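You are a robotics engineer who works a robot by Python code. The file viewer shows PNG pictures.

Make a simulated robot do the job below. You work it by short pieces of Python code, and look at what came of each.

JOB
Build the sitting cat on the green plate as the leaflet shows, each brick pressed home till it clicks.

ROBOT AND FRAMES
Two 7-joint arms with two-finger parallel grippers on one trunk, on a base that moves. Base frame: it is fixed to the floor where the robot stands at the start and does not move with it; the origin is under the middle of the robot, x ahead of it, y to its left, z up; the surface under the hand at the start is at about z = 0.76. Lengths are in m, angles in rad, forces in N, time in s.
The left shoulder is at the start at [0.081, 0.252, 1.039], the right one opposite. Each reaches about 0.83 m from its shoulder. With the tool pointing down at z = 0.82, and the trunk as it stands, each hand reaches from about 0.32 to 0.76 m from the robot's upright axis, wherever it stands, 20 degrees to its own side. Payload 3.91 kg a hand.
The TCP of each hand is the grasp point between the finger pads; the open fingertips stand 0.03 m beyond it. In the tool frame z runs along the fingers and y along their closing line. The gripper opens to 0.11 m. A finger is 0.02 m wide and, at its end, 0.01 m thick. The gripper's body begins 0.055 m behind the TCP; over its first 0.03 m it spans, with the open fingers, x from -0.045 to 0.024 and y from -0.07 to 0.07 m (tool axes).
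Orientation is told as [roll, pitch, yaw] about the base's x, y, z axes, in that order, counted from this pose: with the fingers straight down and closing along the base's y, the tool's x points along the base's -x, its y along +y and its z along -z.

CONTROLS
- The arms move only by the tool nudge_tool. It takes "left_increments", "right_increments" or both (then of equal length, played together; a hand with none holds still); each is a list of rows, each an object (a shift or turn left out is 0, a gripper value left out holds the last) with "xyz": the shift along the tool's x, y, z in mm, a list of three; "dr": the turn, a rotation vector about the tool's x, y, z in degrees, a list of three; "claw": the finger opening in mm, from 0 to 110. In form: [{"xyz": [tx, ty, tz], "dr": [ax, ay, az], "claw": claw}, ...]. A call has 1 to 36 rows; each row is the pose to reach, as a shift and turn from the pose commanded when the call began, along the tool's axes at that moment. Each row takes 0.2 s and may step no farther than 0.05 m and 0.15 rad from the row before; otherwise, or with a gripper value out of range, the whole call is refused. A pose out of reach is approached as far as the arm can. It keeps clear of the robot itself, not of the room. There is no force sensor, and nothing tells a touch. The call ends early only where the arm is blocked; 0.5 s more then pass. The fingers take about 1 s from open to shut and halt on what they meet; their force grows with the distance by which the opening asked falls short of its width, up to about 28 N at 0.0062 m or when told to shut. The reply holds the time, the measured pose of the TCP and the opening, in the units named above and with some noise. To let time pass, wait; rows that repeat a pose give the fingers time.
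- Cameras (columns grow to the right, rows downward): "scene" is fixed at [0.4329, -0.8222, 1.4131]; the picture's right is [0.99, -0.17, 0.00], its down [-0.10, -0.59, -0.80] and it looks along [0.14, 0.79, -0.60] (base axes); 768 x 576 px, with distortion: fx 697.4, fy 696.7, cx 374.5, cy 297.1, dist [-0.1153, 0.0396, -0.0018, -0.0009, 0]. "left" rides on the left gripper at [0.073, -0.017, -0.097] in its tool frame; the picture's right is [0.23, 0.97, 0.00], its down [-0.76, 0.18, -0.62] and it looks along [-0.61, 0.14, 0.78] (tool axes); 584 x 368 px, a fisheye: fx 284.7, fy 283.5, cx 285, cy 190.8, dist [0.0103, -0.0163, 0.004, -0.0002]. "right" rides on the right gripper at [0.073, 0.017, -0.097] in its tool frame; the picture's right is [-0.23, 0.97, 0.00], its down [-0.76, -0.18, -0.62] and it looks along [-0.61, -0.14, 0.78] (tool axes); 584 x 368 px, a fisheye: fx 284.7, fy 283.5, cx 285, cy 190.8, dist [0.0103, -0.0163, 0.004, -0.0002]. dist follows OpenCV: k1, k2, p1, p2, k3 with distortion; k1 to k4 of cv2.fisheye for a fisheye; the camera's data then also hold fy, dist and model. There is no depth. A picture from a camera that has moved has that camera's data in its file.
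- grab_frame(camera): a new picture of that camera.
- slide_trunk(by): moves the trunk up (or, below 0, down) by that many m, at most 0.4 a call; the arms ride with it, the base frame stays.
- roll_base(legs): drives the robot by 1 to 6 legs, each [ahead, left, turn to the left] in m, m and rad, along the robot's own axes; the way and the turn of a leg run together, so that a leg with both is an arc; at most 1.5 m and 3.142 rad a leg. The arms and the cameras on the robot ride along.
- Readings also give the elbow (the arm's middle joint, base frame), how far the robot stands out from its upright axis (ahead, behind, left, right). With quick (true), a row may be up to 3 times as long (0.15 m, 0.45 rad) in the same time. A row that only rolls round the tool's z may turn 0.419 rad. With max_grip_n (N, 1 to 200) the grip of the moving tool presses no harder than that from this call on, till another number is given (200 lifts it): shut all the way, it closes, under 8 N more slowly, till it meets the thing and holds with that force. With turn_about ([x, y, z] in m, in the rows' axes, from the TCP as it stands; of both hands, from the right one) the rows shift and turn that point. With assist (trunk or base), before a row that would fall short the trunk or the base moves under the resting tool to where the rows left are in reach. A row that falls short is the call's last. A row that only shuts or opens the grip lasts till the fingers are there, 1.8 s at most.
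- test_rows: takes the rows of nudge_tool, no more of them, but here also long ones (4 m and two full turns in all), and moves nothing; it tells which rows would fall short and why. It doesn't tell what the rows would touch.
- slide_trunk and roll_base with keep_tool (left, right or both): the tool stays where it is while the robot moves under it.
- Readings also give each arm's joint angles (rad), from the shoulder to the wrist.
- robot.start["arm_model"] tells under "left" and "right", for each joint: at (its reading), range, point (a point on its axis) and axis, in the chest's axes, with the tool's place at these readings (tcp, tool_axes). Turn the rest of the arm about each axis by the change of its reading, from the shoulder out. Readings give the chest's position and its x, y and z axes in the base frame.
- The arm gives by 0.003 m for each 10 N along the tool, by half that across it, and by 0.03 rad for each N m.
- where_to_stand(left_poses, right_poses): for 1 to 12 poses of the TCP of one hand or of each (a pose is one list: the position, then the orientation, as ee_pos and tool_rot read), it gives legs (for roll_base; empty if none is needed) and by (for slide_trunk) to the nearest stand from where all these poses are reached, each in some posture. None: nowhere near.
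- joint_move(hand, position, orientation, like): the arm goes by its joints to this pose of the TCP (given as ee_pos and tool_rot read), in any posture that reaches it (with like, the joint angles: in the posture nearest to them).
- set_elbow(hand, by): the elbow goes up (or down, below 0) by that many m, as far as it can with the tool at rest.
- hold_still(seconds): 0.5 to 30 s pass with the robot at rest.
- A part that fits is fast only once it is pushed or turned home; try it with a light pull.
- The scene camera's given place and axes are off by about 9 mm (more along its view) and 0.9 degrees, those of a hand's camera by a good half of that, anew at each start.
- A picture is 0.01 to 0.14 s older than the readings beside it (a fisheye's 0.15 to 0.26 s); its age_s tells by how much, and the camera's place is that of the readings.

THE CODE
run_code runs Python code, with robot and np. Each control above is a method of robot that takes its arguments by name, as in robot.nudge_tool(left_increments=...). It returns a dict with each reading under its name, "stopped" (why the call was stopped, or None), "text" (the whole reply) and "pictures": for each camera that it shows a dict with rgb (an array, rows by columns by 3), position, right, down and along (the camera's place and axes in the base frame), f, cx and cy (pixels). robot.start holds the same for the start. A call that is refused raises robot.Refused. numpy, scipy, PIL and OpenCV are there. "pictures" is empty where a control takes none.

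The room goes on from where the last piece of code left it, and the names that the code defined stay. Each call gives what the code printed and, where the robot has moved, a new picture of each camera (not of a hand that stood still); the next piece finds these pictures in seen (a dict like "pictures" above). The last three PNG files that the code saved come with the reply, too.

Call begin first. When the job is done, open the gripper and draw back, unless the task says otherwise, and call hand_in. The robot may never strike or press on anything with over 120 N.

Request:
begin()

```text
The code runs in /workdir/runs/start0.
time_s: 0.0
left_ee_pos: [0.5092, 0.2582, 1.0131]
left_tool_rot: [-0.001, 0.0, -0.002]
left_grip_width: 0.1099
left_joint angles: [2.231, 0.798, -1.166, 1.74, 1.709, -2.011, 0.983]
left_elbow: [0.3314, 0.4722, 1.0705]
right_ee_pos: [0.4078, -0.1438, 1.0597]
right_tool_rot: [0.001, -0.001, -0.001]
right_grip_width: 0.11
right_joint angles: [2.353, 0.592, -1.114, 1.974, 1.976, -2.011, 1.513]
right_elbow: [0.3635, -0.4173, 1.1074]
trunk travel left (down, up): [-0.3, 0.214]
robot x, y, heading: [0.0025, -0.0013, -0.002]
stands out: [0.561, 0.316, 0.548, 0.489]
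chest position: [0.0634, -0.0004, 1.05]
chest axes: [[0.8328, 0.0, -0.5536], [0.0, 1.0, 0.0], [0.5536, 0.0, 0.8328]]
at 0 s; pictures: scene, right, left
```

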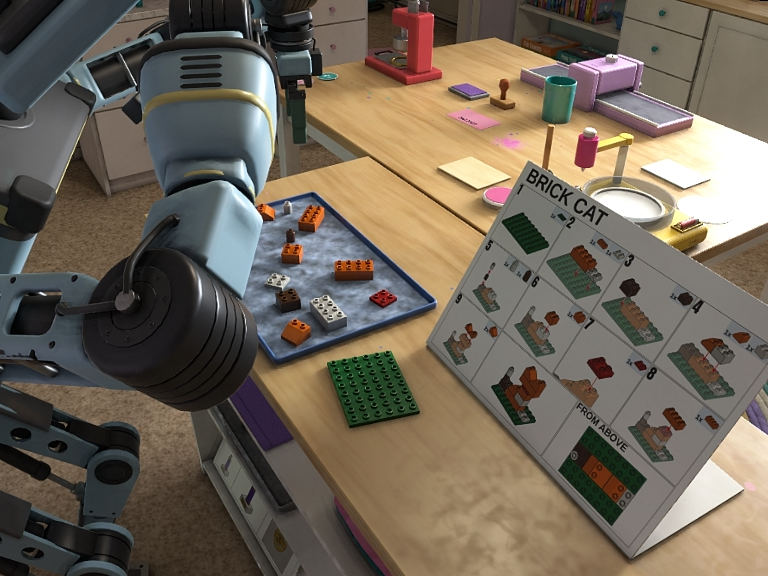

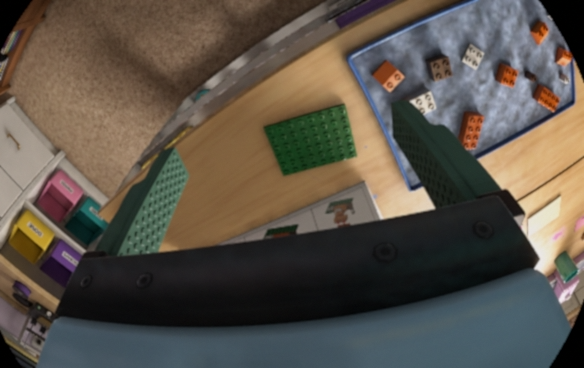

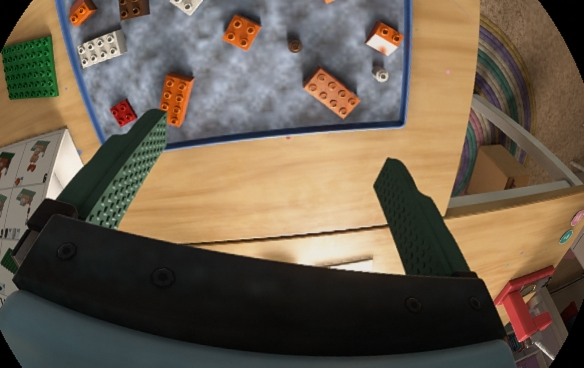

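```python
import cv2, os, json
from PIL import Image
print(os.getcwd())
S=robot.start
print(S.keys())
for k,v in S.items():
    if k not in('pictures','text'): print(k,v)
for c,p in S['pictures'].items():
    print(c,{k:(v if k!='rgb' else v.shape) for k,v in p.items()})
im=S['pictures']['scene']['rgb']
def crop(im,x0,y0,x1,y1,s,name):
    c=cv2.resize(im[y0:y1,x0:x1],None,fx=s,fy=s,interpolation=cv2.INTER_CUBIC)
    Image.fromarray(c).save(name)
crop(im,420,150,768,570,3.2,'a.png')
crop(im,240,180,450,440,5,'b.png')
```

```text
/workdir/runs/start0
dict_keys(['stopped', 'text', 'time_s', 'left_ee_pos', 'left_tool_rot', 'left_grip_width', 'left_joint angles', 'left_elbow', 'right_ee_pos', 'right_tool_rot', 'right_grip_width', 'right_joint angles', 'right_elbow', 'trunk travel left (down, up)', 'robot x, y, heading', 'stands out', 'chest position', 'chest axes', 'pictures', 'arm_model'])
stopped None
time_s 0.0
left_ee_pos [0.5092, 0.2582, 1.0131]
left_tool_rot [-0.001, 0.0, -0.002]
left_grip_width 0.1099
left_joint angles [2.231, 0.798, -1.166, 1.74, 1.709, -2.011, 0.983]
left_elbow [0.3314, 0.4722, 1.0705]
right_ee_pos [0.4078, -0.1438, 1.0597]
right_tool_rot [0.001, -0.001, -0.001]
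right_grip_width 0.11
right_joint angles [2.353, 0.592, -1.114, 1.974, 1.976, -2.011, 1.513]
right_elbow [0.3635, -0.4173, 1.1074]
trunk travel left (down, up) [-0.3, 0.214]
robot x, y, heading [0.0025, -0.0013, -0.002]
stands out [0.561, 0.316, 0.548, 0.489]
chest position [0.0634, -0.0004, 1.05]
chest axes [[0.8328, 0.0, -0.5536], [0.0, 1.0, 0.0], [0.5536, 0.0, 0.8328]]
arm_model {'left': {'at': [2.23018, 0.79849, -1.16658, 1.74027, 1.7085, -2.0101, 0.98332], 'range': [[-1.15192, 2.96706], [-0.40143, 2.56563], [-2.56563, 2.56563], [0.03491, 2.51327], [-2.86234, 2.86234], [-2.00713, 2.00713], [-3.00197, 3.00197]], 'point': [[0.02, 0.182, 0.0], [0.02, 0.252, 0.0], [0.0751, 0.3235, 0.0427], [0.2119, 0.4711, 0.1637], [0.2476, 0.415, 0.2421], [0.2857, 0.2577, 0.3741], [0.3162, 0.2577, 0.3283]], 'axis': [[0.0, -1.0, 0.0], [-0.6126, 0.0, 0.7904], [-0.5515, -0.7163, -0.4275], [0.7859, -0.2745, -0.5541], [-0.1824, 0.7533, -0.6319], [-0.6931, -0.5544, -0.4607], [-0.5536, 0.0, 0.8328]], 'slides': [False, False, False, False, False, False, False], 'tcp': [0.3909, 0.2577, 0.2159], 'tool_axes': [[-0.8328, -0.0001, -0.5536], [-0.0001, 1.0, -0.0001], [0.5536, 0.0, -0.8328]]}, 'right': {'at': [2.35218, 0.59184, -1.11265, 1.97379, 1.97501, -2.0101, 1.51303], 'range': [[-1.15192, 2.96706], [-0.40143, 2.56563], [-2.56563, 2.56563], [0.03491, 2.51327], [-2.86234, 2.86234], [-2.00713, 2.00713], [-3.00197, 3.00197]], 'point': [[0.02, -0.182, 0.0], [0.02, -0.252, 0.0], [0.0788, -0.3077, 0.0584], [0.2174, -0.4154, 0.2145], [0.2154, -0.3332, 0.2762], [0.1755, -0.1444, 0.3564], [0.206, -0.1444, 0.3106]], 'axis': [[0.0, -1.0, 0.0], [0.7043, 0.0, -0.7099], [0.5891, -0.5579, 0.5845], [-0.8069, -0.367, 0.4629], [-0.1908, 0.9035, 0.3838], [0.8313, -0.0592, 0.5526], [0.5536, 0.0, -0.8328]], 'slides':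 [False, False, False, False, False, False, False], 'tcp': [0.2807, -0.1444, 0.1982], 'tool_axes': [[-0.8328, 0.0015, -0.5536], [0.0012, 1.0, 0.0008], [0.5536, 0.0, -0.8328]]}}
scene {'position': array([ 0.4329, -0.8222,  1.4131]), 'right': array([ 0.9853, -0.1708,  0.    ]), 'down': array([-0.1019, -0.5875, -0.8028]), 'along': array([ 0.1372,  0.791 , -0.5962]), 'f': 697.4, 'cx': 374.5, 'cy': 297.1, 'fy': 696.7, 'dist': array([-0.1153,  0.0396, -0.0018, -0.0009,  0.    ]), 'model': 'radial', 'age_s': 0.072, 'rgb': (576, 768, 3)}
right {'position': array([ 0.3355, -0.1283,  1.1569]), 'right': array([ 2.295e-01,  9.733e-01, -9.000e-04]), 'down': array([ 0.761 , -0.1789,  0.6235]), 'along': array([ 0.6067, -0.1439, -0.7817]), 'f': 284.7, 'cx': 285.0, 'cy': 190.8, 'fy': 283.5, 'dist': array([ 0.0103, -0.0163,  0.004 , -0.0002]), 'model': 'fisheye', 'age_s': 0.207, 'rgb': (368, 584, 3)}
left {'position': array([0.4359, 0.2409, 1.1107]), 'right': array([-2.273e-01,  9.738e-01, -4.000e-04]), 'down': array([0.7616, 0.1781, 0.6231]), 'along': array([ 0.6069,  0.1414, -0.7822]), 'f': 284.7, 'cx': 285.0, 'cy': 190.8, 'fy': 283.5, 'dist': array([ 0.0103, -0.0163,  0.004 , -0.0002]), 'model': 'fisheye', 'age_s': 0.224, 'rgb': (368, 584, 3)}
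at 0 s; pictures: a.png, b.png
```

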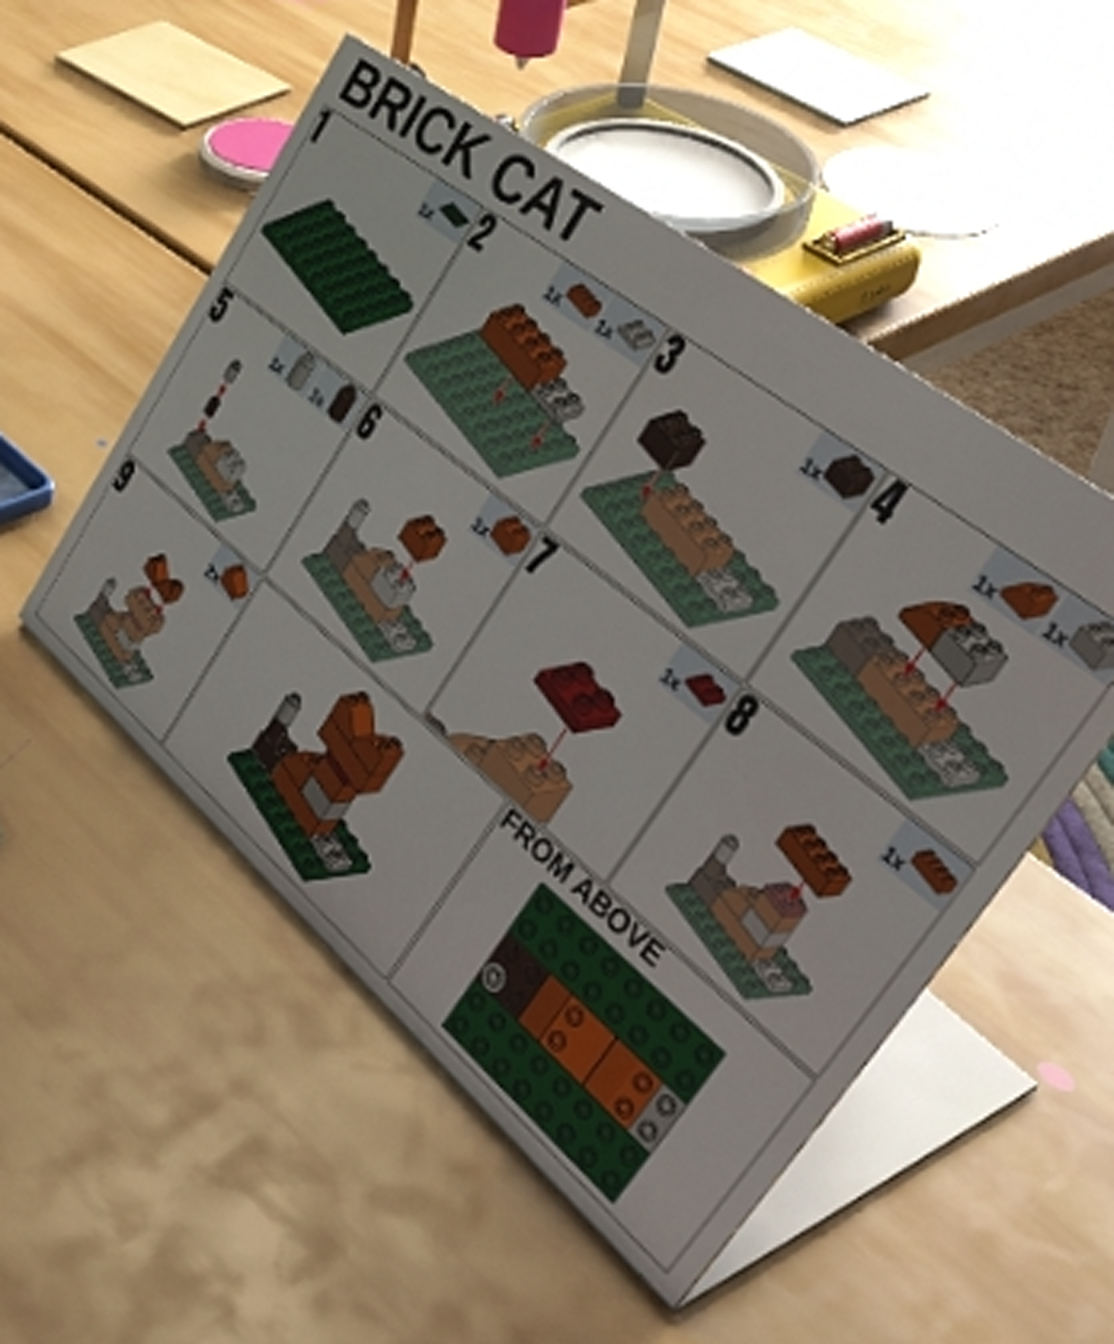

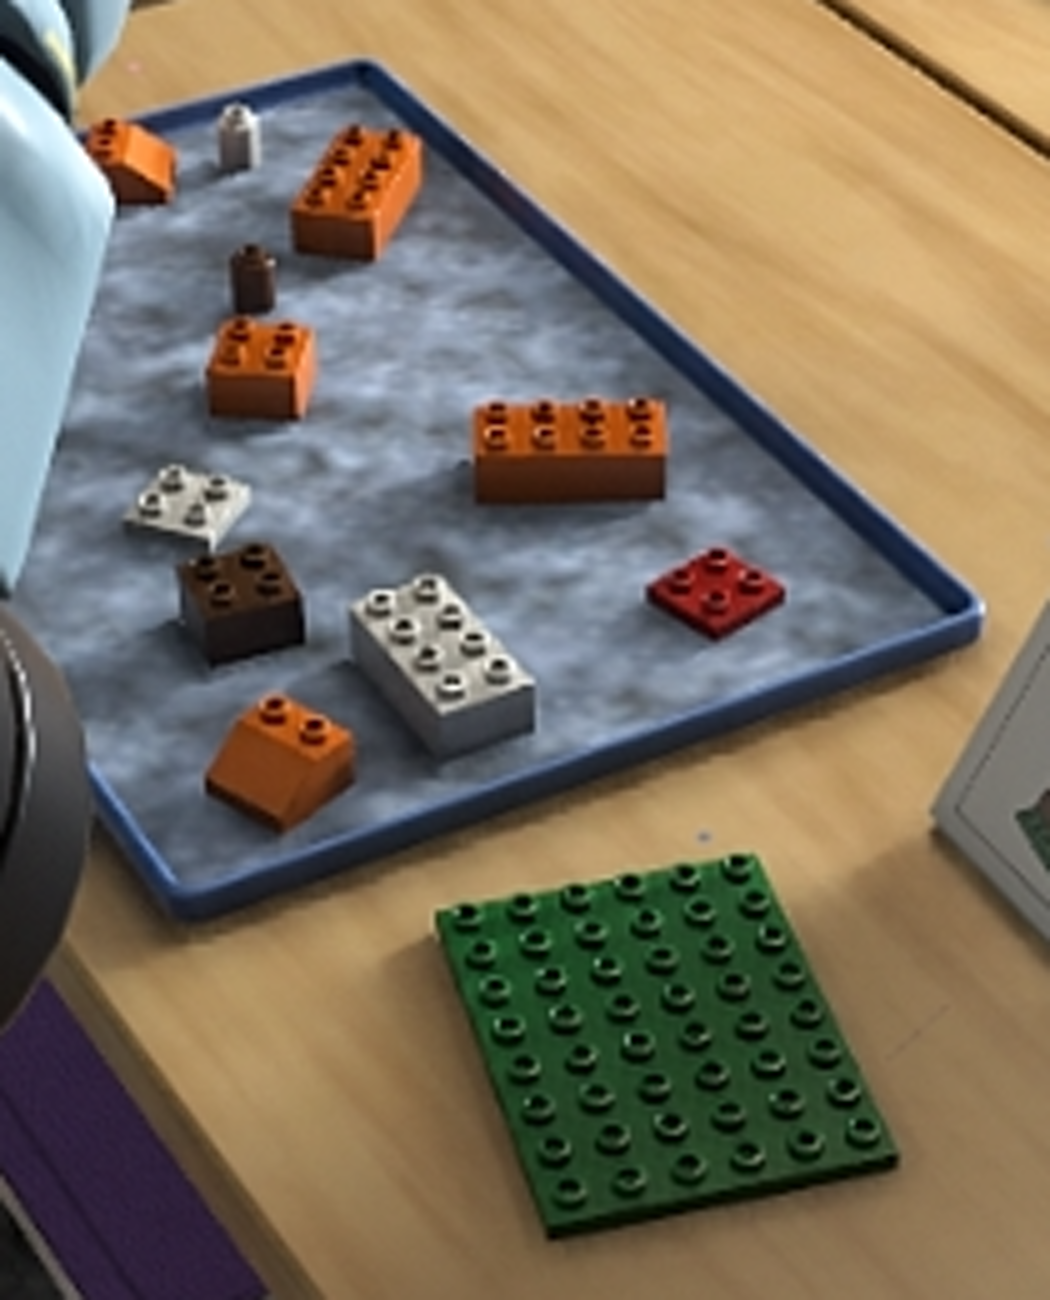

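```python
from scipy.spatial.transform import Rotation as Rot
from scipy.optimize import least_squares
import time, pickle
np.set_printoptions(precision=4,suppress=True,linewidth=160)
R0=np.diag([-1.,1,-1])
def rpy2R(r): return Rot.from_euler('xyz',r).as_matrix()@R0
def R2rpy(R): return Rot.from_matrix(R@R0.T).as_euler('xyz')
def Kmat(p): return np.array([[p['f'],0,p['cx']],[0,p['fy'],p['cy']],[0,0,1.]])
def camR(p): return np.stack([p['right'],p['down'],p['along']],1)
def rays_cam(p,uv):
    uv=np.asarray(uv,float).reshape(-1,1,2)
    if p['model']=='fisheye':
        x=(uv[:,0,0]-p['cx'])/p['f']; y=(uv[:,0,1]-p['cy'])/p['fy']
        td=np.hypot(x,y); t=td.copy(); k=p['dist']
        for i in range(20):
            t=td/(1+k[0]*t**2+k[1]*t**4+k[2]*t**6+k[3]*t**8)
        s=np.sin(t)/np.maximum(td,1e-9)
        return np.stack([x*s,y*s,np.cos(t)],1)
    n=cv2.undistortPoints(uv,Kmat(p),np.array(p['dist'],float)).reshape(-1,2)
    d=np.c_[n,np.ones(len(n))]
    return d/np.linalg.norm(d,axis=1)[:,None]
def rays(p,uv): return rays_cam(p,uv)@camR(p).T
def proj_cam(p,Xc):
    Xc=np.asarray(Xc,float).reshape(-1,3)
    k=p['dist']
    if p['model']=='fisheye':
        r=np.hypot(Xc[:,0],Xc[:,1]); t=np.arctan2(r,Xc[:,2])
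        td=t*(1+k[0]*t**2+k[1]*t**4+k[2]*t**6+k[3]*t**8)
        s=td/np.maximum(r,1e-12)
        return np.stack([p['cx']+p['f']*Xc[:,0]*s,p['cy']+p['fy']*Xc[:,1]*s],1)
    x=Xc[:,0]/Xc[:,2];y=Xc[:,1]/Xc[:,2];r2=x*x+y*y
    c=1+k[0]*r2+k[1]*r2**2+k[4]*r2**3
    xd=x*c+2*k[2]*x*y+k[3]*(r2+2*x*x); yd=y*c+k[2]*(r2+2*y*y)+2*k[3]*x*y
    return np.stack([p['cx']+p['f']*xd,p['cy']+p['fy']*yd],1)
def proj(p,X): return proj_cam(p,(np.asarray(X,float).reshape(-1,3)-p['position'])@camR(p))
def onz(p,uv,z):
    d=rays(p,uv); t=(z-p['position'][2])/d[:,2]
    return p['position']+d*t[:,None]
sc=S['pictures']['scene']
def b2s(pts): return np.array(pts)/5+[240,180]-0.4
print('plate',onz(sc,b2s([[437,910],[757,853],[897,1155],[550,1225]]),0.765))
print('tray',onz(sc,b2s([[365,60],[982,600],[180,900]]),0.772))
def a2s(pts): return np.array(pts)/3.2+[420,150]-0.35
print('leaf',onz(sc,a2s([[22,622],[678,1308],[1035,1087]]),0.76))
for n,q in dict(slope1=(280,760),w24=(440,650),brown=(240,590),wpl=(185,505),red=(715,590),o24a=(570,430),o22=(260,350),rb=(252,260),o24b=(357,170),rw=(238,120),ear=(130,150)).items():
    print(n,onz(sc,b2s([q]),0.78))
```

```text
plate [[ 0.4914 -0.0992  0.765 ]
 [ 0.5835 -0.0906  0.765 ]
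 [ 0.5965 -0.213   0.765 ]
 [ 0.5053 -0.2218  0.765 ]]
tray [[ 0.5207  0.388   0.772 ]
 [ 0.6724  0.0059  0.772 ]
 [ 0.4213 -0.0911  0.772 ]]
leaf [[ 0.6377 -0.0805  0.76  ]
 [ 0.7734 -0.4642  0.76  ]
 [ 0.9466 -0.406   0.76  ]]
slope1 [[ 0.4533 -0.0446  0.78  ]]
w24 [[ 0.5045 -0.0011  0.78  ]]
brown [[0.4479 0.0391 0.78  ]]
wpl [[0.434  0.0871 0.78  ]]
red [[0.5905 0.0144 0.78  ]]
o24a [[0.5599 0.108  0.78  ]]
o22 [[0.4643 0.1734 0.78  ]]
rb [[0.466  0.2322 0.78  ]]
o24b [[0.5083 0.2888 0.78  ]]
rw [[0.4682 0.334  0.78  ]]
ear [[0.4273 0.3183 0.78  ]]
at 0 s; pictures: none, as the robot has not moved
```

```python
def avg(cam,n=6):
    ps=[robot.grab_frame(camera=cam) for i in range(n)]
    p=dict(ps[-1]['pictures'][cam]); p['rgb']=np.mean([q['pictures'][cam]['rgb'].astype(float) for q in ps],0)
    p['reads']=ps
    return p
t=time.time();p=avg('scene',8);print(time.time()-t)
for q in p['reads']: print({k:q[k] for k in q if k in('time_s','left_ee_pos','right_ee_pos','right_tool_rot','right_grip_width')})
print(p['reads'][-1].keys(), p['reads'][-1]['text'])
sc0=p
# leaflet plane
B0,B1=onz(sc,a2s([[22,622],[678,1308]]),0.762)
e1=(B1-B0)/np.linalg.norm(B1-B0)
d=rays(sc,a2s([[347,35]]))[0]
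t=((B0-sc['position'])@e1)/(d@e1); T0=sc['position']+t*d
print(B0,B1,T0,np.linalg.norm(T0-B0),np.linalg.norm(B1-B0))
e2=(B0-T0)/np.linalg.norm(B0-T0)
def warp(p,O,e1,e2,w,h,res):
    u,v=np.meshgrid(np.arange(int(w/res))*res,np.arange(int(h/res))*res)
    X=O+u[...,None]*e1+v[...,None]*e2
    uv=proj(p,X.reshape(-1,3)).reshape(u.shape+(2,)).astype(np.float32)
    return cv2.remap(p['rgb'].astype(np.float32),uv[...,0],uv[...,1],cv2.INTER_CUBIC)
def save(im,n,g=1.0,gam=1.0): Image.fromarray((255*np.clip(im*g/255.,0,1)**gam).astype(np.uint8)).save(n)
LT0,Le1,Le2=T0,e1,e2
save(warp(p,T0,e1,e2,0.42,0.30,0.00025),'a.png',1.7,0.8)
```

```text
12.846161603927612
{}
{}
{}
{}
{}
{}
{}
{}
dict_keys(['stopped', 'text', 'taken', 'pictures']) taken
[ 0.6371 -0.0828  0.762 ] [ 0.7723 -0.4653  0.762 ] [ 0.7742 -0.0343  1.0165] 0.2931253545809291 0.4056946860343015
at 0 s; pictures: a.png
```

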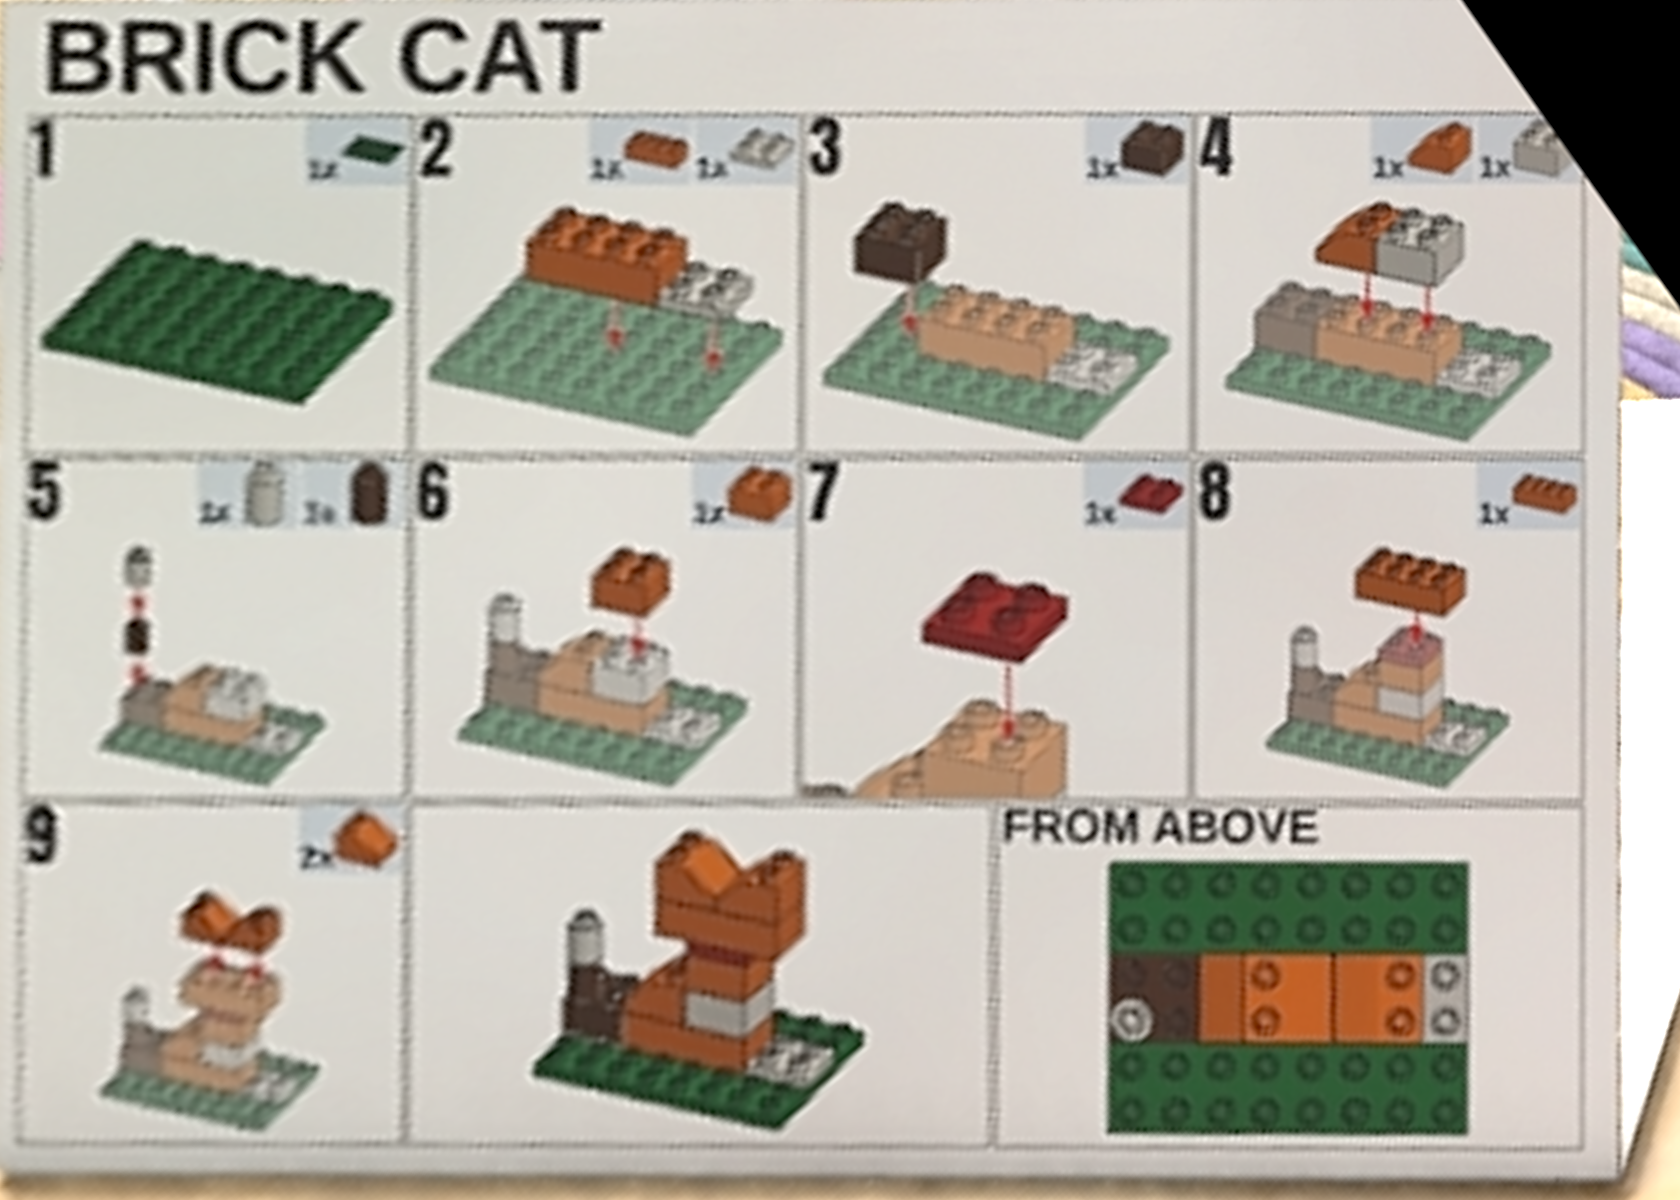

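```python
CMD={h:[np.array(S[h+'_ee_pos']),rpy2R(S[h+'_tool_rot'])] for h in('left','right')}
LAST=[S]
def meas(h,r=None):
    r=r or LAST[0]
    return np.array(r[h+'_ee_pos']),rpy2R(r[h+'_tool_rot'])
def mkrows(h,way,step=0.03,astep=0.12,claw=None):
    P0,Rc=CMD[h]; rows=[]; p,R=P0,Rc
    for (p1,R1) in way:
        p1=np.array(p1,float)
        if R1 is None:R1=R
        rv=Rot.from_matrix(R.T@R1).as_rotvec()
        n=max(1,int(np.ceil(np.linalg.norm(p1-p)/step-1e-9)),int(np.ceil(np.linalg.norm(rv)/astep)))
        for i in range(1,n+1):
            pi=p+(p1-p)*i/n; Ri=R@Rot.from_rotvec(rv*i/n).as_matrix()
            rows.append((pi,Ri))
        p,R=p1,R1
    return rows
def torows(h,poses,claw=None):
    P0,Rc=CMD[h]; out=[]
    for p,R in poses:
        d={'xyz':[float(x) for x in Rc.T@(p-P0)*1000],'dr':[float(x) for x in np.degrees(Rot.from_matrix(Rc.T@R).as_rotvec())]}
        if claw is not None:d['claw']=float(claw)
        out.append(d)
    return out
def status(h,r=None):
    r=r or LAST[0]
    p,R=meas(h,r)
    print(h,'t',r['time_s'],'pos',p,'rot',np.array(r[h+'_tool_rot']),'w',r[h+'_grip_width'],'err mm',np.round((p-CMD[h][0])*1000,1),'deg',np.round(np.degrees(Rot.from_matrix(R@CMD[h][1].T).as_rotvec()),2),'stop',r['stopped'])
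def go(h,way,step=0.03,astep=0.12,claw=None,quiet=False,**kw):
    if isinstance(way,tuple): way=[way]
    poses=mkrows(h,way,step,astep)
    while poses:
        ch=poses[:36]; poses=poses[36:]
        r=robot.nudge_tool(**{h+'_increments':torows(h,ch,claw)},**kw)
        LAST[0]=r
        CMD[h]=[ch[-1][0].copy(),ch[-1][1].copy()]
        if r['stopped']:
            print('STOPPED',r['text']); break
    if not quiet: status(h)
    return r
def test(h,way):
    if isinstance(way,tuple): way=[way]
    r=robot.test_rows(**{h+'_increments':torows(h,[(np.array(p,float),R) for p,R in way])}); print(r['text']); return r
def Rz(deg,pitch=0,roll=0): return rpy2R(np.radians([roll,pitch,deg]))
test('left',([0.42,0.2,1.02],Rz(0)))
r=go('left',([0.42,0.22,1.02],Rz(0,10)))
print(r['text'])
```

```text
every row is in reach
left t 1.3 pos [0.4188 0.2198 1.0187] rot [ 0.005  0.173 -0.001] w 0.1099 err mm [-1.2 -0.2 -1.3] deg [ 0.28 -0.09 -0.11] stop None
time_s: 1.3
left_ee_pos: [0.4188, 0.2198, 1.0187]
left_tool_rot: [0.005, 0.173, -0.001]
left_grip_width: 0.1099
left_joint angles: [2.402, 0.831, -1.361, 1.955, 2.053, -1.929, 1.243]
left_elbow: [0.3181, 0.4767, 1.1083]
right_ee_pos: [0.4079, -0.1438, 1.0597]
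right_tool_rot: [0.001, -0.001, -0.001]
right_grip_width: 0.11
right_joint angles: [2.339, 0.593, -1.114, 1.979, 1.967, -2.007, 1.513]
right_elbow: [0.3621, -0.4187, 1.106]
left joints allow a turn about the tool's z of: [4.189, -1.92]
trunk travel left (down, up): [-0.3, 0.214]
robot x, y, heading: [0.0025, -0.0013, -0.002]
stands out: [0.505, 0.315, 0.548, 0.489]
chest position: [0.0629, -0.0011, 1.0535]
chest axes: [[0.8348, 0.0, -0.5505], [0.0, 1.0, 0.0], [0.5505, 0.0, 0.8348]]
at 1 s; pictures: scene, left
```

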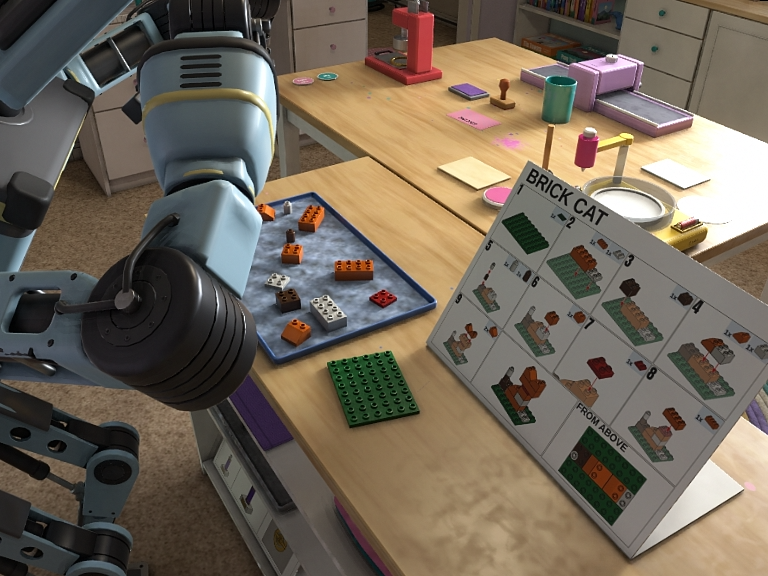

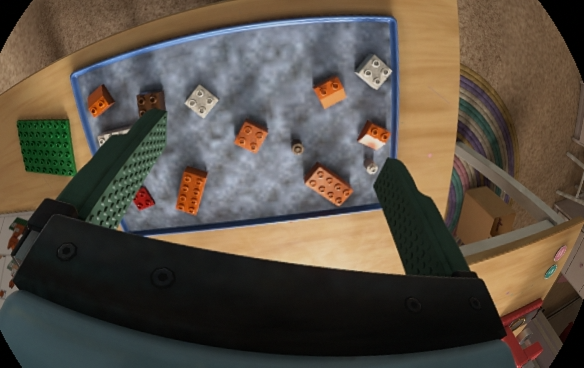

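```python
print(onz(sc,[[250,372],[400,575]],0.76))
test('right',([0.22,-0.42,1.0],Rz(-40)))
r=go('right',[([0.36,-0.28,1.06],Rz(-15)),([0.22,-0.42,1.0],Rz(-40))])
print(r['text'])
A=[]
for i in range(6):
    r=robot.hold_still(seconds=0.5); A.append(r['left_ee_pos']+r['left_tool_rot']+[r['left_grip_width']]+r['left_joint angles'])
print(np.array(A))
```

```text
[[ 0.3845 -0.0973  0.76  ]
 [ 0.5267 -0.4363  0.76  ]]
every row is in reach
right t 4.0 pos [ 0.2713 -0.3684  1.0212] rot [ 0.003 -0.002 -0.539] w 0.11 err mm [51.3 51.6 21.2] deg [ 0.07 -0.19  9.12] stop None
time_s: 4.0
left_ee_pos: [0.4192, 0.22, 1.0187]
left_tool_rot: [0.003, 0.173, -0.001]
left_grip_width: 0.1099
left_joint angles: [2.398, 0.831, -1.361, 1.953, 2.053, -1.929, 1.239]
left_elbow: [0.3181, 0.4767, 1.1083]
right_ee_pos: [0.2713, -0.3684, 1.0212]
right_tool_rot: [0.003, -0.002, -0.539]
right_grip_width: 0.11
right_joint angles: [2.555, 1.56, -1.25, 2.431, 2.161, -2.011, 1.548]
right_elbow: [0.1056, -0.5823, 1.063]
right hand out of reach, approached as far as the arm can: row 10 (row 10: joint 1, 6 at its end (1 is at the shoulder); short by 0.017 m and 0.035 rad)
right joints allow a turn about the tool's z of: [1.396, -4.538]
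trunk travel left (down, up): [-0.304, 0.21]
robot x, y, heading: [0.0025, -0.0013, -0.002]
stands out: [0.505, 0.315, 0.548, 0.652]
chest position: [0.0636, 0.0004, 1.0538]
chest axes: [[0.8352, 0.0, -0.5499], [0.0, 1.0, 0.0], [0.5499, 0.0, 0.8352]]
[[ 0.4191  0.2199  1.0187  0.003   0.173  -0.001   0.1099  2.4     0.831  -1.361   1.953   2.053  -1.929   1.241 ]
 [ 0.4191  0.2199  1.0187  0.003   0.173  -0.001   0.1099  2.4     0.831  -1.361   1.953   2.053  -1.929   1.241 ]
 [ 0.4191  0.2199  1.0187  0.003   0.173  -0.001   0.1099  2.398   0.831  -1.361   1.953   2.053  -1.929   1.241 ]
 [ 0.4192  0.2199  1.0187  0.003   0.173  -0.001   0.1099  2.398   0.831  -1.361   1.953   2.053  -1.929   1.241 ]
 [ 0.4192  0.22    1.0187  0.003   0.173  -0.001   0.1099  2.398   0.831  -1.361   1.953   2.053  -1.929   1.241 ]
 [ 0.4191  0.22    1.0187  0.003   0.173  -0.001   0.1099  2.398   0.831  -1.361   1.953   2.053  -1.929   1.241 ]]
at 7 s; pictures: scene, right
```

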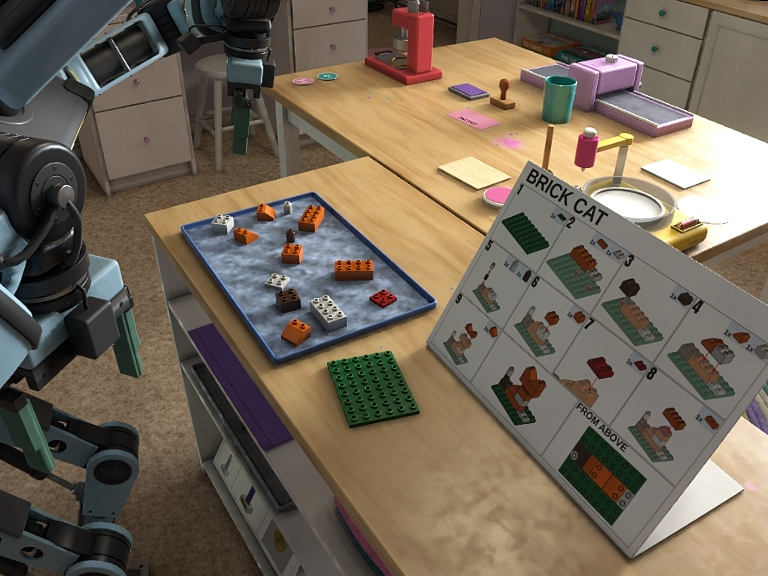

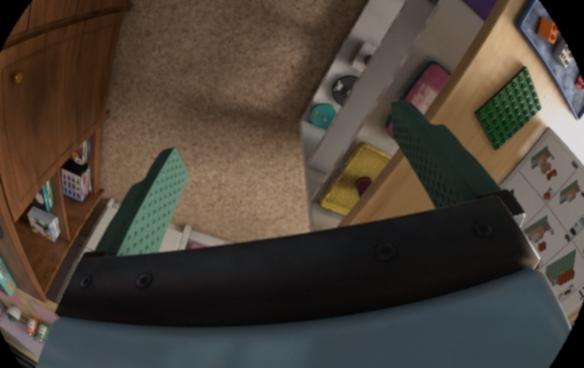

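```python
LAST[0]=r
CMD['right']=list(meas('right'))
def go(h,way,step=0.03,astep=0.12,claw=None,quiet=False,**kw):
    if isinstance(way,tuple): way=[way]
    poses=mkrows(h,way,step,astep)
    while poses:
        ch=poses[:36]; poses=poses[36:]
        r=robot.nudge_tool(**{h+'_increments':torows(h,ch,claw)},**kw)
        LAST[0]=r
        CMD[h]=[ch[-1][0].copy(),ch[-1][1].copy()]
        if r['stopped'] or 'out of reach' in r['text']:
            print('STOPPED',r['text']); CMD[h]=list(meas(h)); raise RuntimeError('short')
    if not quiet: status(h)
    return r
for yaw in(-85,0,95):
    print(yaw); test('left',[([0.52,0.05,0.98],Rz(yaw/2)),([0.545,-0.155,0.93],Rz(yaw)),([0.545,-0.2,0.93],Rz(yaw)),([0.545,-0.2,0.79],Rz(yaw))])
```

```text
-85
left hand would fall short: row 2, 3, 4 (row 2: the arm would meet the robot's body; short by 0.043 m and 0.157 rad; no clear posture reaches the last pose from here; it does with the base 0.0 m ahead and -0.1 to the left; it does with the tool turned by [-0.332, -0.401, 0.0] rad about the base axes; with assist the robot looks for a place from which the rows are in reach)
0
left hand would fall short: row 2, 3, 4 (row 2: the arm would meet the robot's body; short by 0.043 m and 0.0 rad; no clear posture reaches the last pose from here; it does with the base 0.0 m ahead and -0.1 to the left; it does with the tool turned by [-0.524, 0.0, 0.0] rad about the base axes; with assist the robot looks for a place from which the rows are in reach)
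95
left hand would fall short: row 2, 3, 4 (row 2: the arm would meet the robot's body; short by 0.047 m and 0.192 rad; no clear posture reaches the last pose from here; it does with the base 0.0 m ahead and -0.1 to the left; it does with the tool turned by [-0.332, -0.401, 0.0] rad about the base axes; with assist the robot looks for a place from which the rows are in reach)
at 7 s; pictures: scene
```

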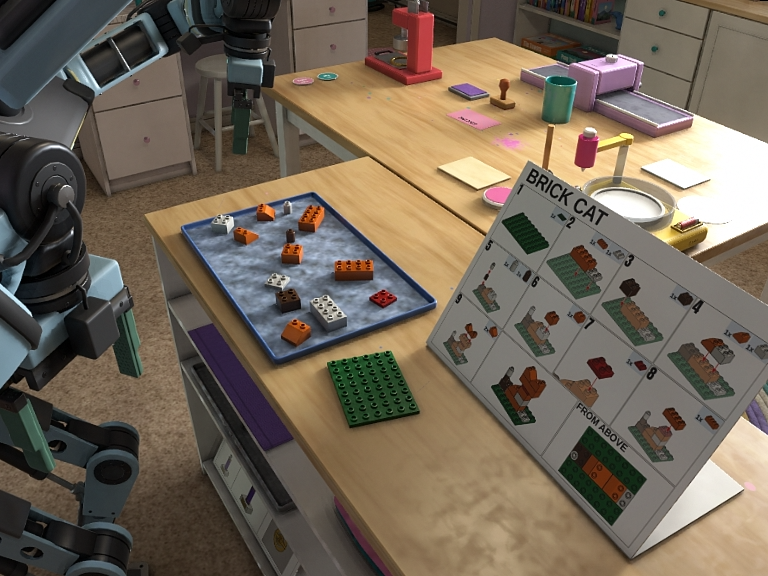

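```python
print(onz(sc,[[222,222],[243,235],[145,213]],0.78))
ps=[[0.545,-0.22,0.79,0,0,-1.48],[0.545,-0.22,0.97,0,0,-1.48],[0.545,-0.22,0.95,0,0,1.66],[0.545,-0.22,0.79,0,0,1.66],[0.35,0.3,0.79,0,0,0],[0.35,0.3,0.95,0,0,0],[0.51,0.3,0.79,0,0,0],[0.47,0.335,0.79,0,0,0],[0.6,0.01,0.79,0,0,0],[0.45,-0.05,0.95,0,0,0]]
r=robot.where_to_stand(left_poses=ps); print(r['text'])
```

```text
[[0.3478 0.287  0.78  ]
 [0.3843 0.2353 0.78  ]
 [0.2058 0.3464 0.78  ]]
legs: [[0.075, -0.15, 0.0]]
by: 0.0
at 7 s; pictures: scene
```

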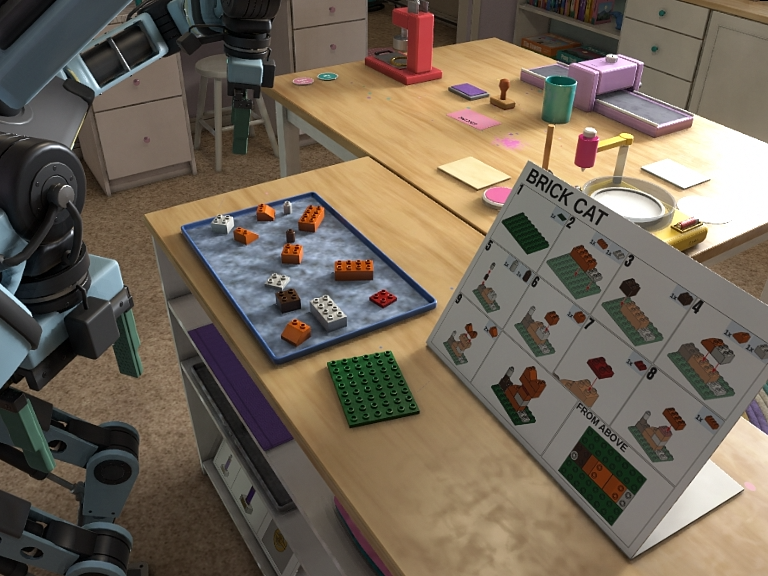

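```python
pr=robot.grab_frame(camera='right')['pictures']['right']
print(onz(pr,[[128,15],[107,100],[106,195],[160,228],[300,125],[345,15],[308,225]],0.0))
save(cv2.resize(pr['rgb'],None,fx=2,fy=2,interpolation=cv2.INTER_CUBIC),'a.png',1.3)
```

```text
[[-0.223  -0.7586  0.    ]
 [-0.0949 -1.1509  0.    ]
 [ 0.156  -1.7114  0.    ]
 [ 0.5446 -1.6829  0.    ]
 [ 0.6467 -0.6359  0.    ]
 [ 0.4135 -0.1902  0.    ]
 [ 1.1318 -1.0142  0.    ]]
at 7 s; pictures: a.png
```

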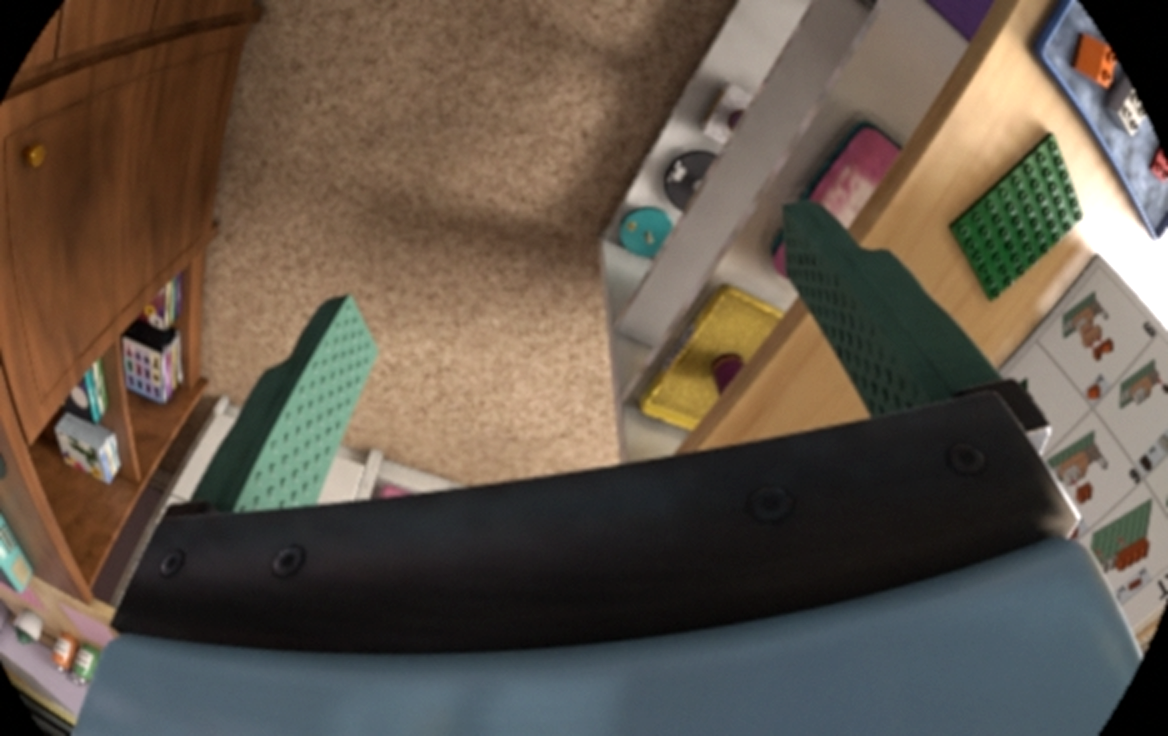

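```python
test('right',([0.25,-0.37,0.85],CMD['right'][1]))
r=go('right',([0.25,-0.37,0.85],None))
r=robot.roll_base(legs=[[0.065,-0.21,0.0]]); LAST[0]=r; print(r['text'])
```

```text
right hand would fall short: row 1 (row 1: joint 4 at its end (1 is at the shoulder); short by 0.134 m and 0.0 rad; the last pose is in reach with the trunk moved by 0.15 m; with assist the robot looks for a place from which the rows are in reach)
STOPPED time_s: 7.8
left_ee_pos: [0.4193, 0.2201, 1.0186]
left_tool_rot: [0.003, 0.173, -0.001]
left_grip_width: 0.1099
left_joint angles: [2.398, 0.831, -1.361, 1.953, 2.053, -1.929, 1.241]
left_elbow: [0.3181, 0.4767, 1.1083]
right_ee_pos: [0.2679, -0.3692, 0.9826]
right_tool_rot: [0.003, -0.002, -0.539]
right_grip_width: 0.11
right_joint angles: [2.473, 1.642, -1.297, 2.513, 2.056, -1.923, 1.494]
right_elbow: [0.08, -0.5848, 1.0526]
right hand out of reach, approached as far as the arm can: row 2 (row 2: joint 4 at its end (1 is at the shoulder); short by 0.019 m and 0.0 rad)
right joints allow a turn about the tool's z of: [1.396, -4.363]
trunk travel left (down, up): [-0.305, 0.21]
robot x, y, heading: [0.0025, -0.0013, -0.002]
stands out: [0.506, 0.315, 0.548, 0.654]
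chest position: [0.0637, 0.0005, 1.0538]
chest axes: [[0.8351, 0.0, -0.5501], [0.0, 1.0, -0.0001], [0.5501, 0.0001, 0.8351]]
Traceback (most recent call last):
  File "code9", line 3, in <module>
    r=go('right',([0.25,-0.37,0.85],None))
  File "code6", line 13, in go
    print('STOPPED',r['text']); CMD[h]=list(meas(h)); raise RuntimeError('short')
                                                      ^^^^^^^^^^^^^^^^^^^^^^^^^^^
RuntimeError: short
at 8 s; pictures: scene, right
```

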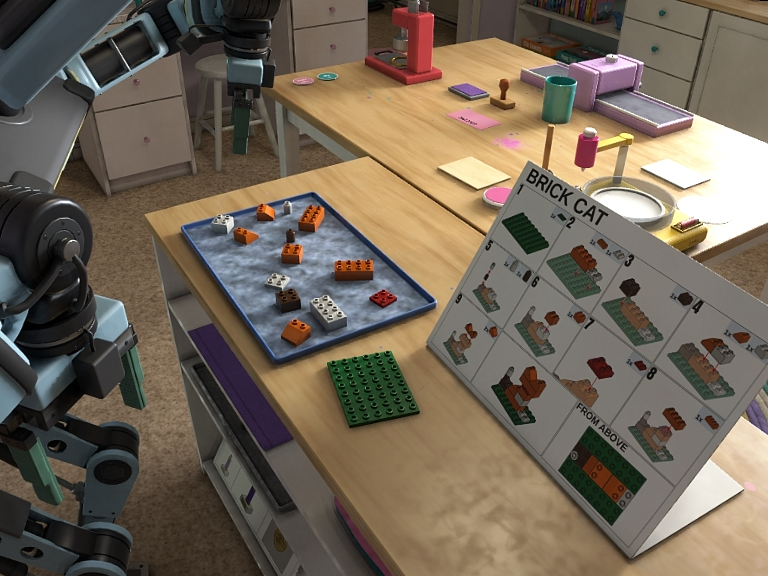

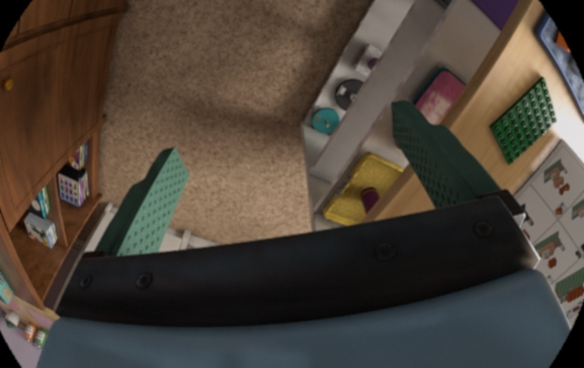

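```python
w=[([0.27,-0.50,0.97],Rz(-40)),([0.24,-0.56,0.85],Rz(-40))]
rr=test('right',w)
if 'every row' in rr['text']:
    r=go('right',w)
r=robot.roll_base(legs=[[0.065,-0.21,0.0]]); LAST[0]=r; print(r['text'])
```

```text
every row is in reach
right t 10.4 pos [ 0.2377 -0.5613  0.8496] rot [ 0.001  0.003 -0.694] w 0.11 err mm [-2.3 -1.3 -0.4] deg [0.15 0.1  0.24] stop None
time_s: 13.2
left_ee_pos: [0.4836, 0.0102, 1.0197]
left_tool_rot: [0.003, 0.173, 0.001]
left_grip_width: 0.1099
left_joint angles: [2.395, 0.833, -1.358, 1.957, 2.049, -1.929, 1.241]
left_elbow: [0.3802, 0.2681, 1.1094]
right_ee_pos: [0.3039, -0.7712, 0.8501]
right_tool_rot: [0.001, 0.003, -0.693]
right_grip_width: 0.11
right_joint angles: [2.023, 2.128, -1.515, 2.187, 1.599, -1.487, 0.754]
right_elbow: [-0.005, -0.7576, 1.0652]
trunk travel left (down, up): [-0.306, 0.209]
robot x, y, heading: [0.0658, -0.2079, -0.004]
stands out: [0.505, 0.315, 0.548, 0.625]
chest position: [0.1273, -0.2097, 1.0543]
chest axes: [[0.8357, 0.0013, -0.5492], [-0.0014, 1.0, 0.0003], [0.5492, 0.0005, 0.8357]]
at 13 s; pictures: scene, right, left
```

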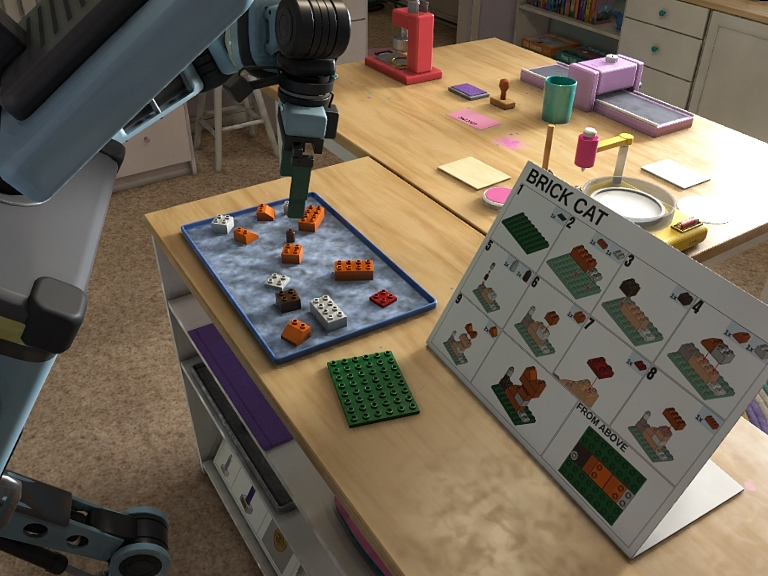

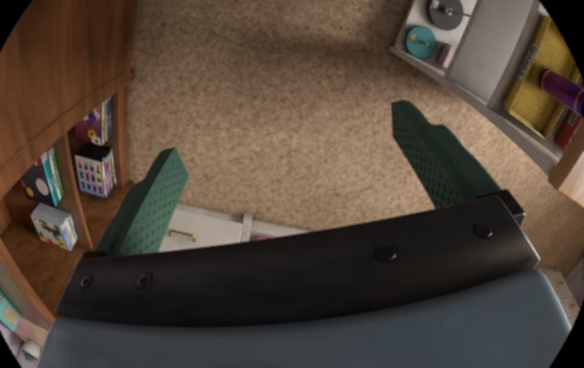

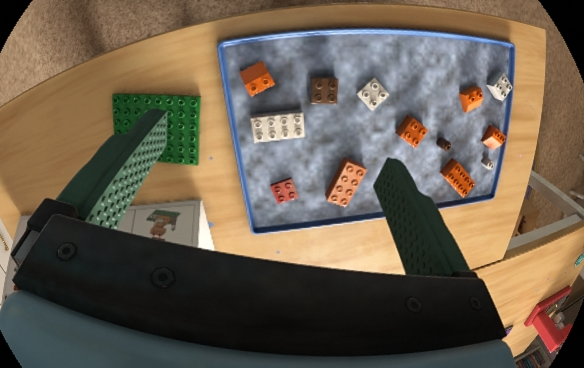

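```python
CMD['right']=list(meas('right')); CMD['left']=list(meas('left'))
for yaw in(-85,0,95):
    print(yaw); test('left',[([0.52,-0.05,0.98],Rz(yaw/2)),([0.545,-0.155,0.93],Rz(yaw)),([0.545,-0.22,0.93],Rz(yaw)),([0.545,-0.22,0.79],Rz(yaw))])
for yaw in(-60,0,60):
    print(yaw); test('left',[([0.42,0.1,0.98],Rz(yaw/2)),([0.35,0.29,0.93],Rz(yaw)),([0.35,0.29,0.79],Rz(yaw)),([0.47,0.335,0.79],Rz(yaw))])
def snap(h='left',n=1,wait=0.5):
    r=robot.hold_still(seconds=wait); LAST[0]=r
    p=avg(h,n); del p['reads']
    p['P'],p['R']=meas(h,r); p['w']=r[h+'_grip_width']; p['q']=r[h+'_joint angles']; p['chest']=r['chest position']
    return p
go('left',([0.545,-0.155,0.87],Rz(0)))
CAL=[snap()]
p=CAL[0]
print(p['R'].T@(p['position']-p['P']),p['R'].T@camR(p))
```

```text
-85
every row is in reach
0
every row is in reach
95
every row is in reach
-60
every row is in reach
0
every row is in reach
60
every row is in reach
left t 15.2 pos [ 0.5457 -0.1562  0.8693] rot [-0.001  0.    -0.001] w 0.1099 err mm [ 0.7 -1.2 -0.7] deg [-0.06  0.   -0.06] stop None
[ 0.0733 -0.0165 -0.0969] [[ 0.2296 -0.761  -0.6069]
 [ 0.9733  0.1793  0.1434]
 [-0.0002 -0.6236  0.7818]]
at 16 s; pictures: scene, left
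```

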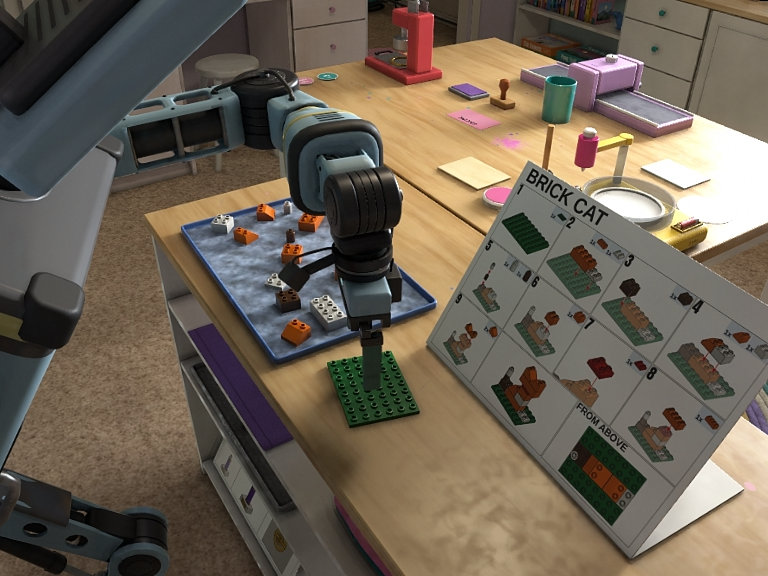

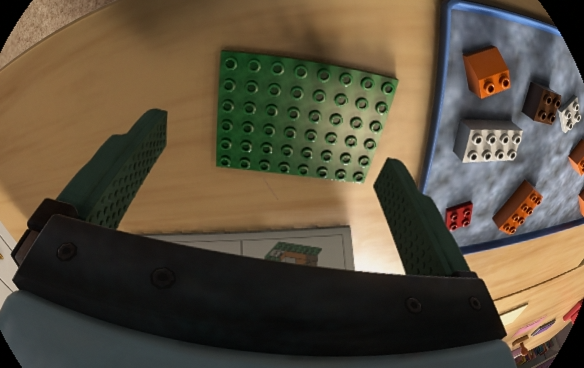

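```python
NOM_t=np.array([0.0733,-0.0165,-0.0969]); 
U_,_,V_=np.linalg.svd(p['R'].T@camR(p)); NOM_R=U_@V_
for pos,R in [([0.555,-0.155,0.82],Rz(0)),([0.545,-0.155,0.94],Rz(0,12)),([0.55,-0.17,0.86],Rz(-45)),([0.545,-0.18,0.82],Rz(-85)),([0.545,-0.155,0.87],Rz(-85)),([0.545,-0.19,0.93],Rz(-85)),([0.53,-0.17,0.85],Rz(-120)),([0.55,-0.14,0.87],Rz(45)),([0.545,-0.13,0.82],Rz(95)),([0.545,-0.155,0.89],Rz(95))]:
    go('left',(pos,R))
    CAL.append(snap())
def sheet(ims,name,cols=3,s=1.0):
    ims=[cv2.resize(np.asarray(i,np.float32),None,fx=s,fy=s,interpolation=cv2.INTER_CUBIC) for i in ims]
    while len(ims)%cols: ims.append(np.zeros_like(ims[0]))
    save(np.vstack([np.hstack(ims[i:i+cols]) for i in range(0,len(ims),cols)]),name)
sheet([c['rgb'] for c in CAL],'a.png')
save(cv2.resize(CAL[4]['rgb'],None,fx=3,fy=3,interpolation=cv2.INTER_CUBIC),'b.png',1.3)
```

```text
left t 16.4 pos [ 0.5572 -0.1561  0.819 ] rot [-0.002  0.002 -0.001] w 0.1099 err mm [ 2.2 -1.1 -1. ] deg [-0.11  0.11 -0.06] stop None
left t 18.5 pos [ 0.5448 -0.154   0.9404] rot [-0.004  0.214  0.003] w 0.1099 err mm [-0.2  1.   0.4] deg [-0.22  0.26  0.22] stop None
left t 20.8 pos [ 0.5516 -0.1692  0.8604] rot [-0.002 -0.001 -0.79 ] w 0.1099 err mm [1.6 0.8 0.4] deg [-0.12  0.04 -0.26] stop None
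left t 22.9 pos [ 0.5449 -0.1797  0.8195] rot [ 0.001 -0.001 -1.484] w 0.1099 err mm [-0.1  0.3 -0.5] deg [-0.05 -0.06 -0.03] stop None
left t 24.1 pos [ 0.5456 -0.1543  0.8712] rot [ 0.001 -0.003 -1.482] w 0.1099 err mm [0.6 0.7 1.2] deg [-0.17 -0.07  0.09] stop None
left t 25.7 pos [ 0.5455 -0.1897  0.9296] rot [ 0.004  0.    -1.48 ] w 0.1099 err mm [ 0.5  0.3 -0.4] deg [ 0.02 -0.23  0.2 ] stop None
left t 27.8 pos [ 0.5297 -0.1703  0.8498] rot [ 0.001 -0.001 -2.091] w 0.1099 err mm [-0.3 -0.3 -0.2] deg [-0.08 -0.02  0.19] stop None
left t 33.4 pos [ 0.5503 -0.1387  0.8699] rot [ 0.002 -0.003  0.788] w 0.1099 err mm [ 0.3  1.3 -0.1] deg [ 0.2  -0.04  0.15] stop None
left t 36.0 pos [ 0.5456 -0.1305  0.8194] rot [ 0.001 -0.002  1.658] w 0.1099 err mm [ 0.6 -0.5 -0.6] deg [ 0.11  0.07 -0.  ] stop None
left t 37.6 pos [ 0.5451 -0.1549  0.89  ] rot [ 0.    -0.001  1.654] w 0.1099 err mm [0.1 0.1 0. ] deg [ 0.06  0.   -0.23] stop None
at 38 s; pictures: scene, left, a.png, b.png
```

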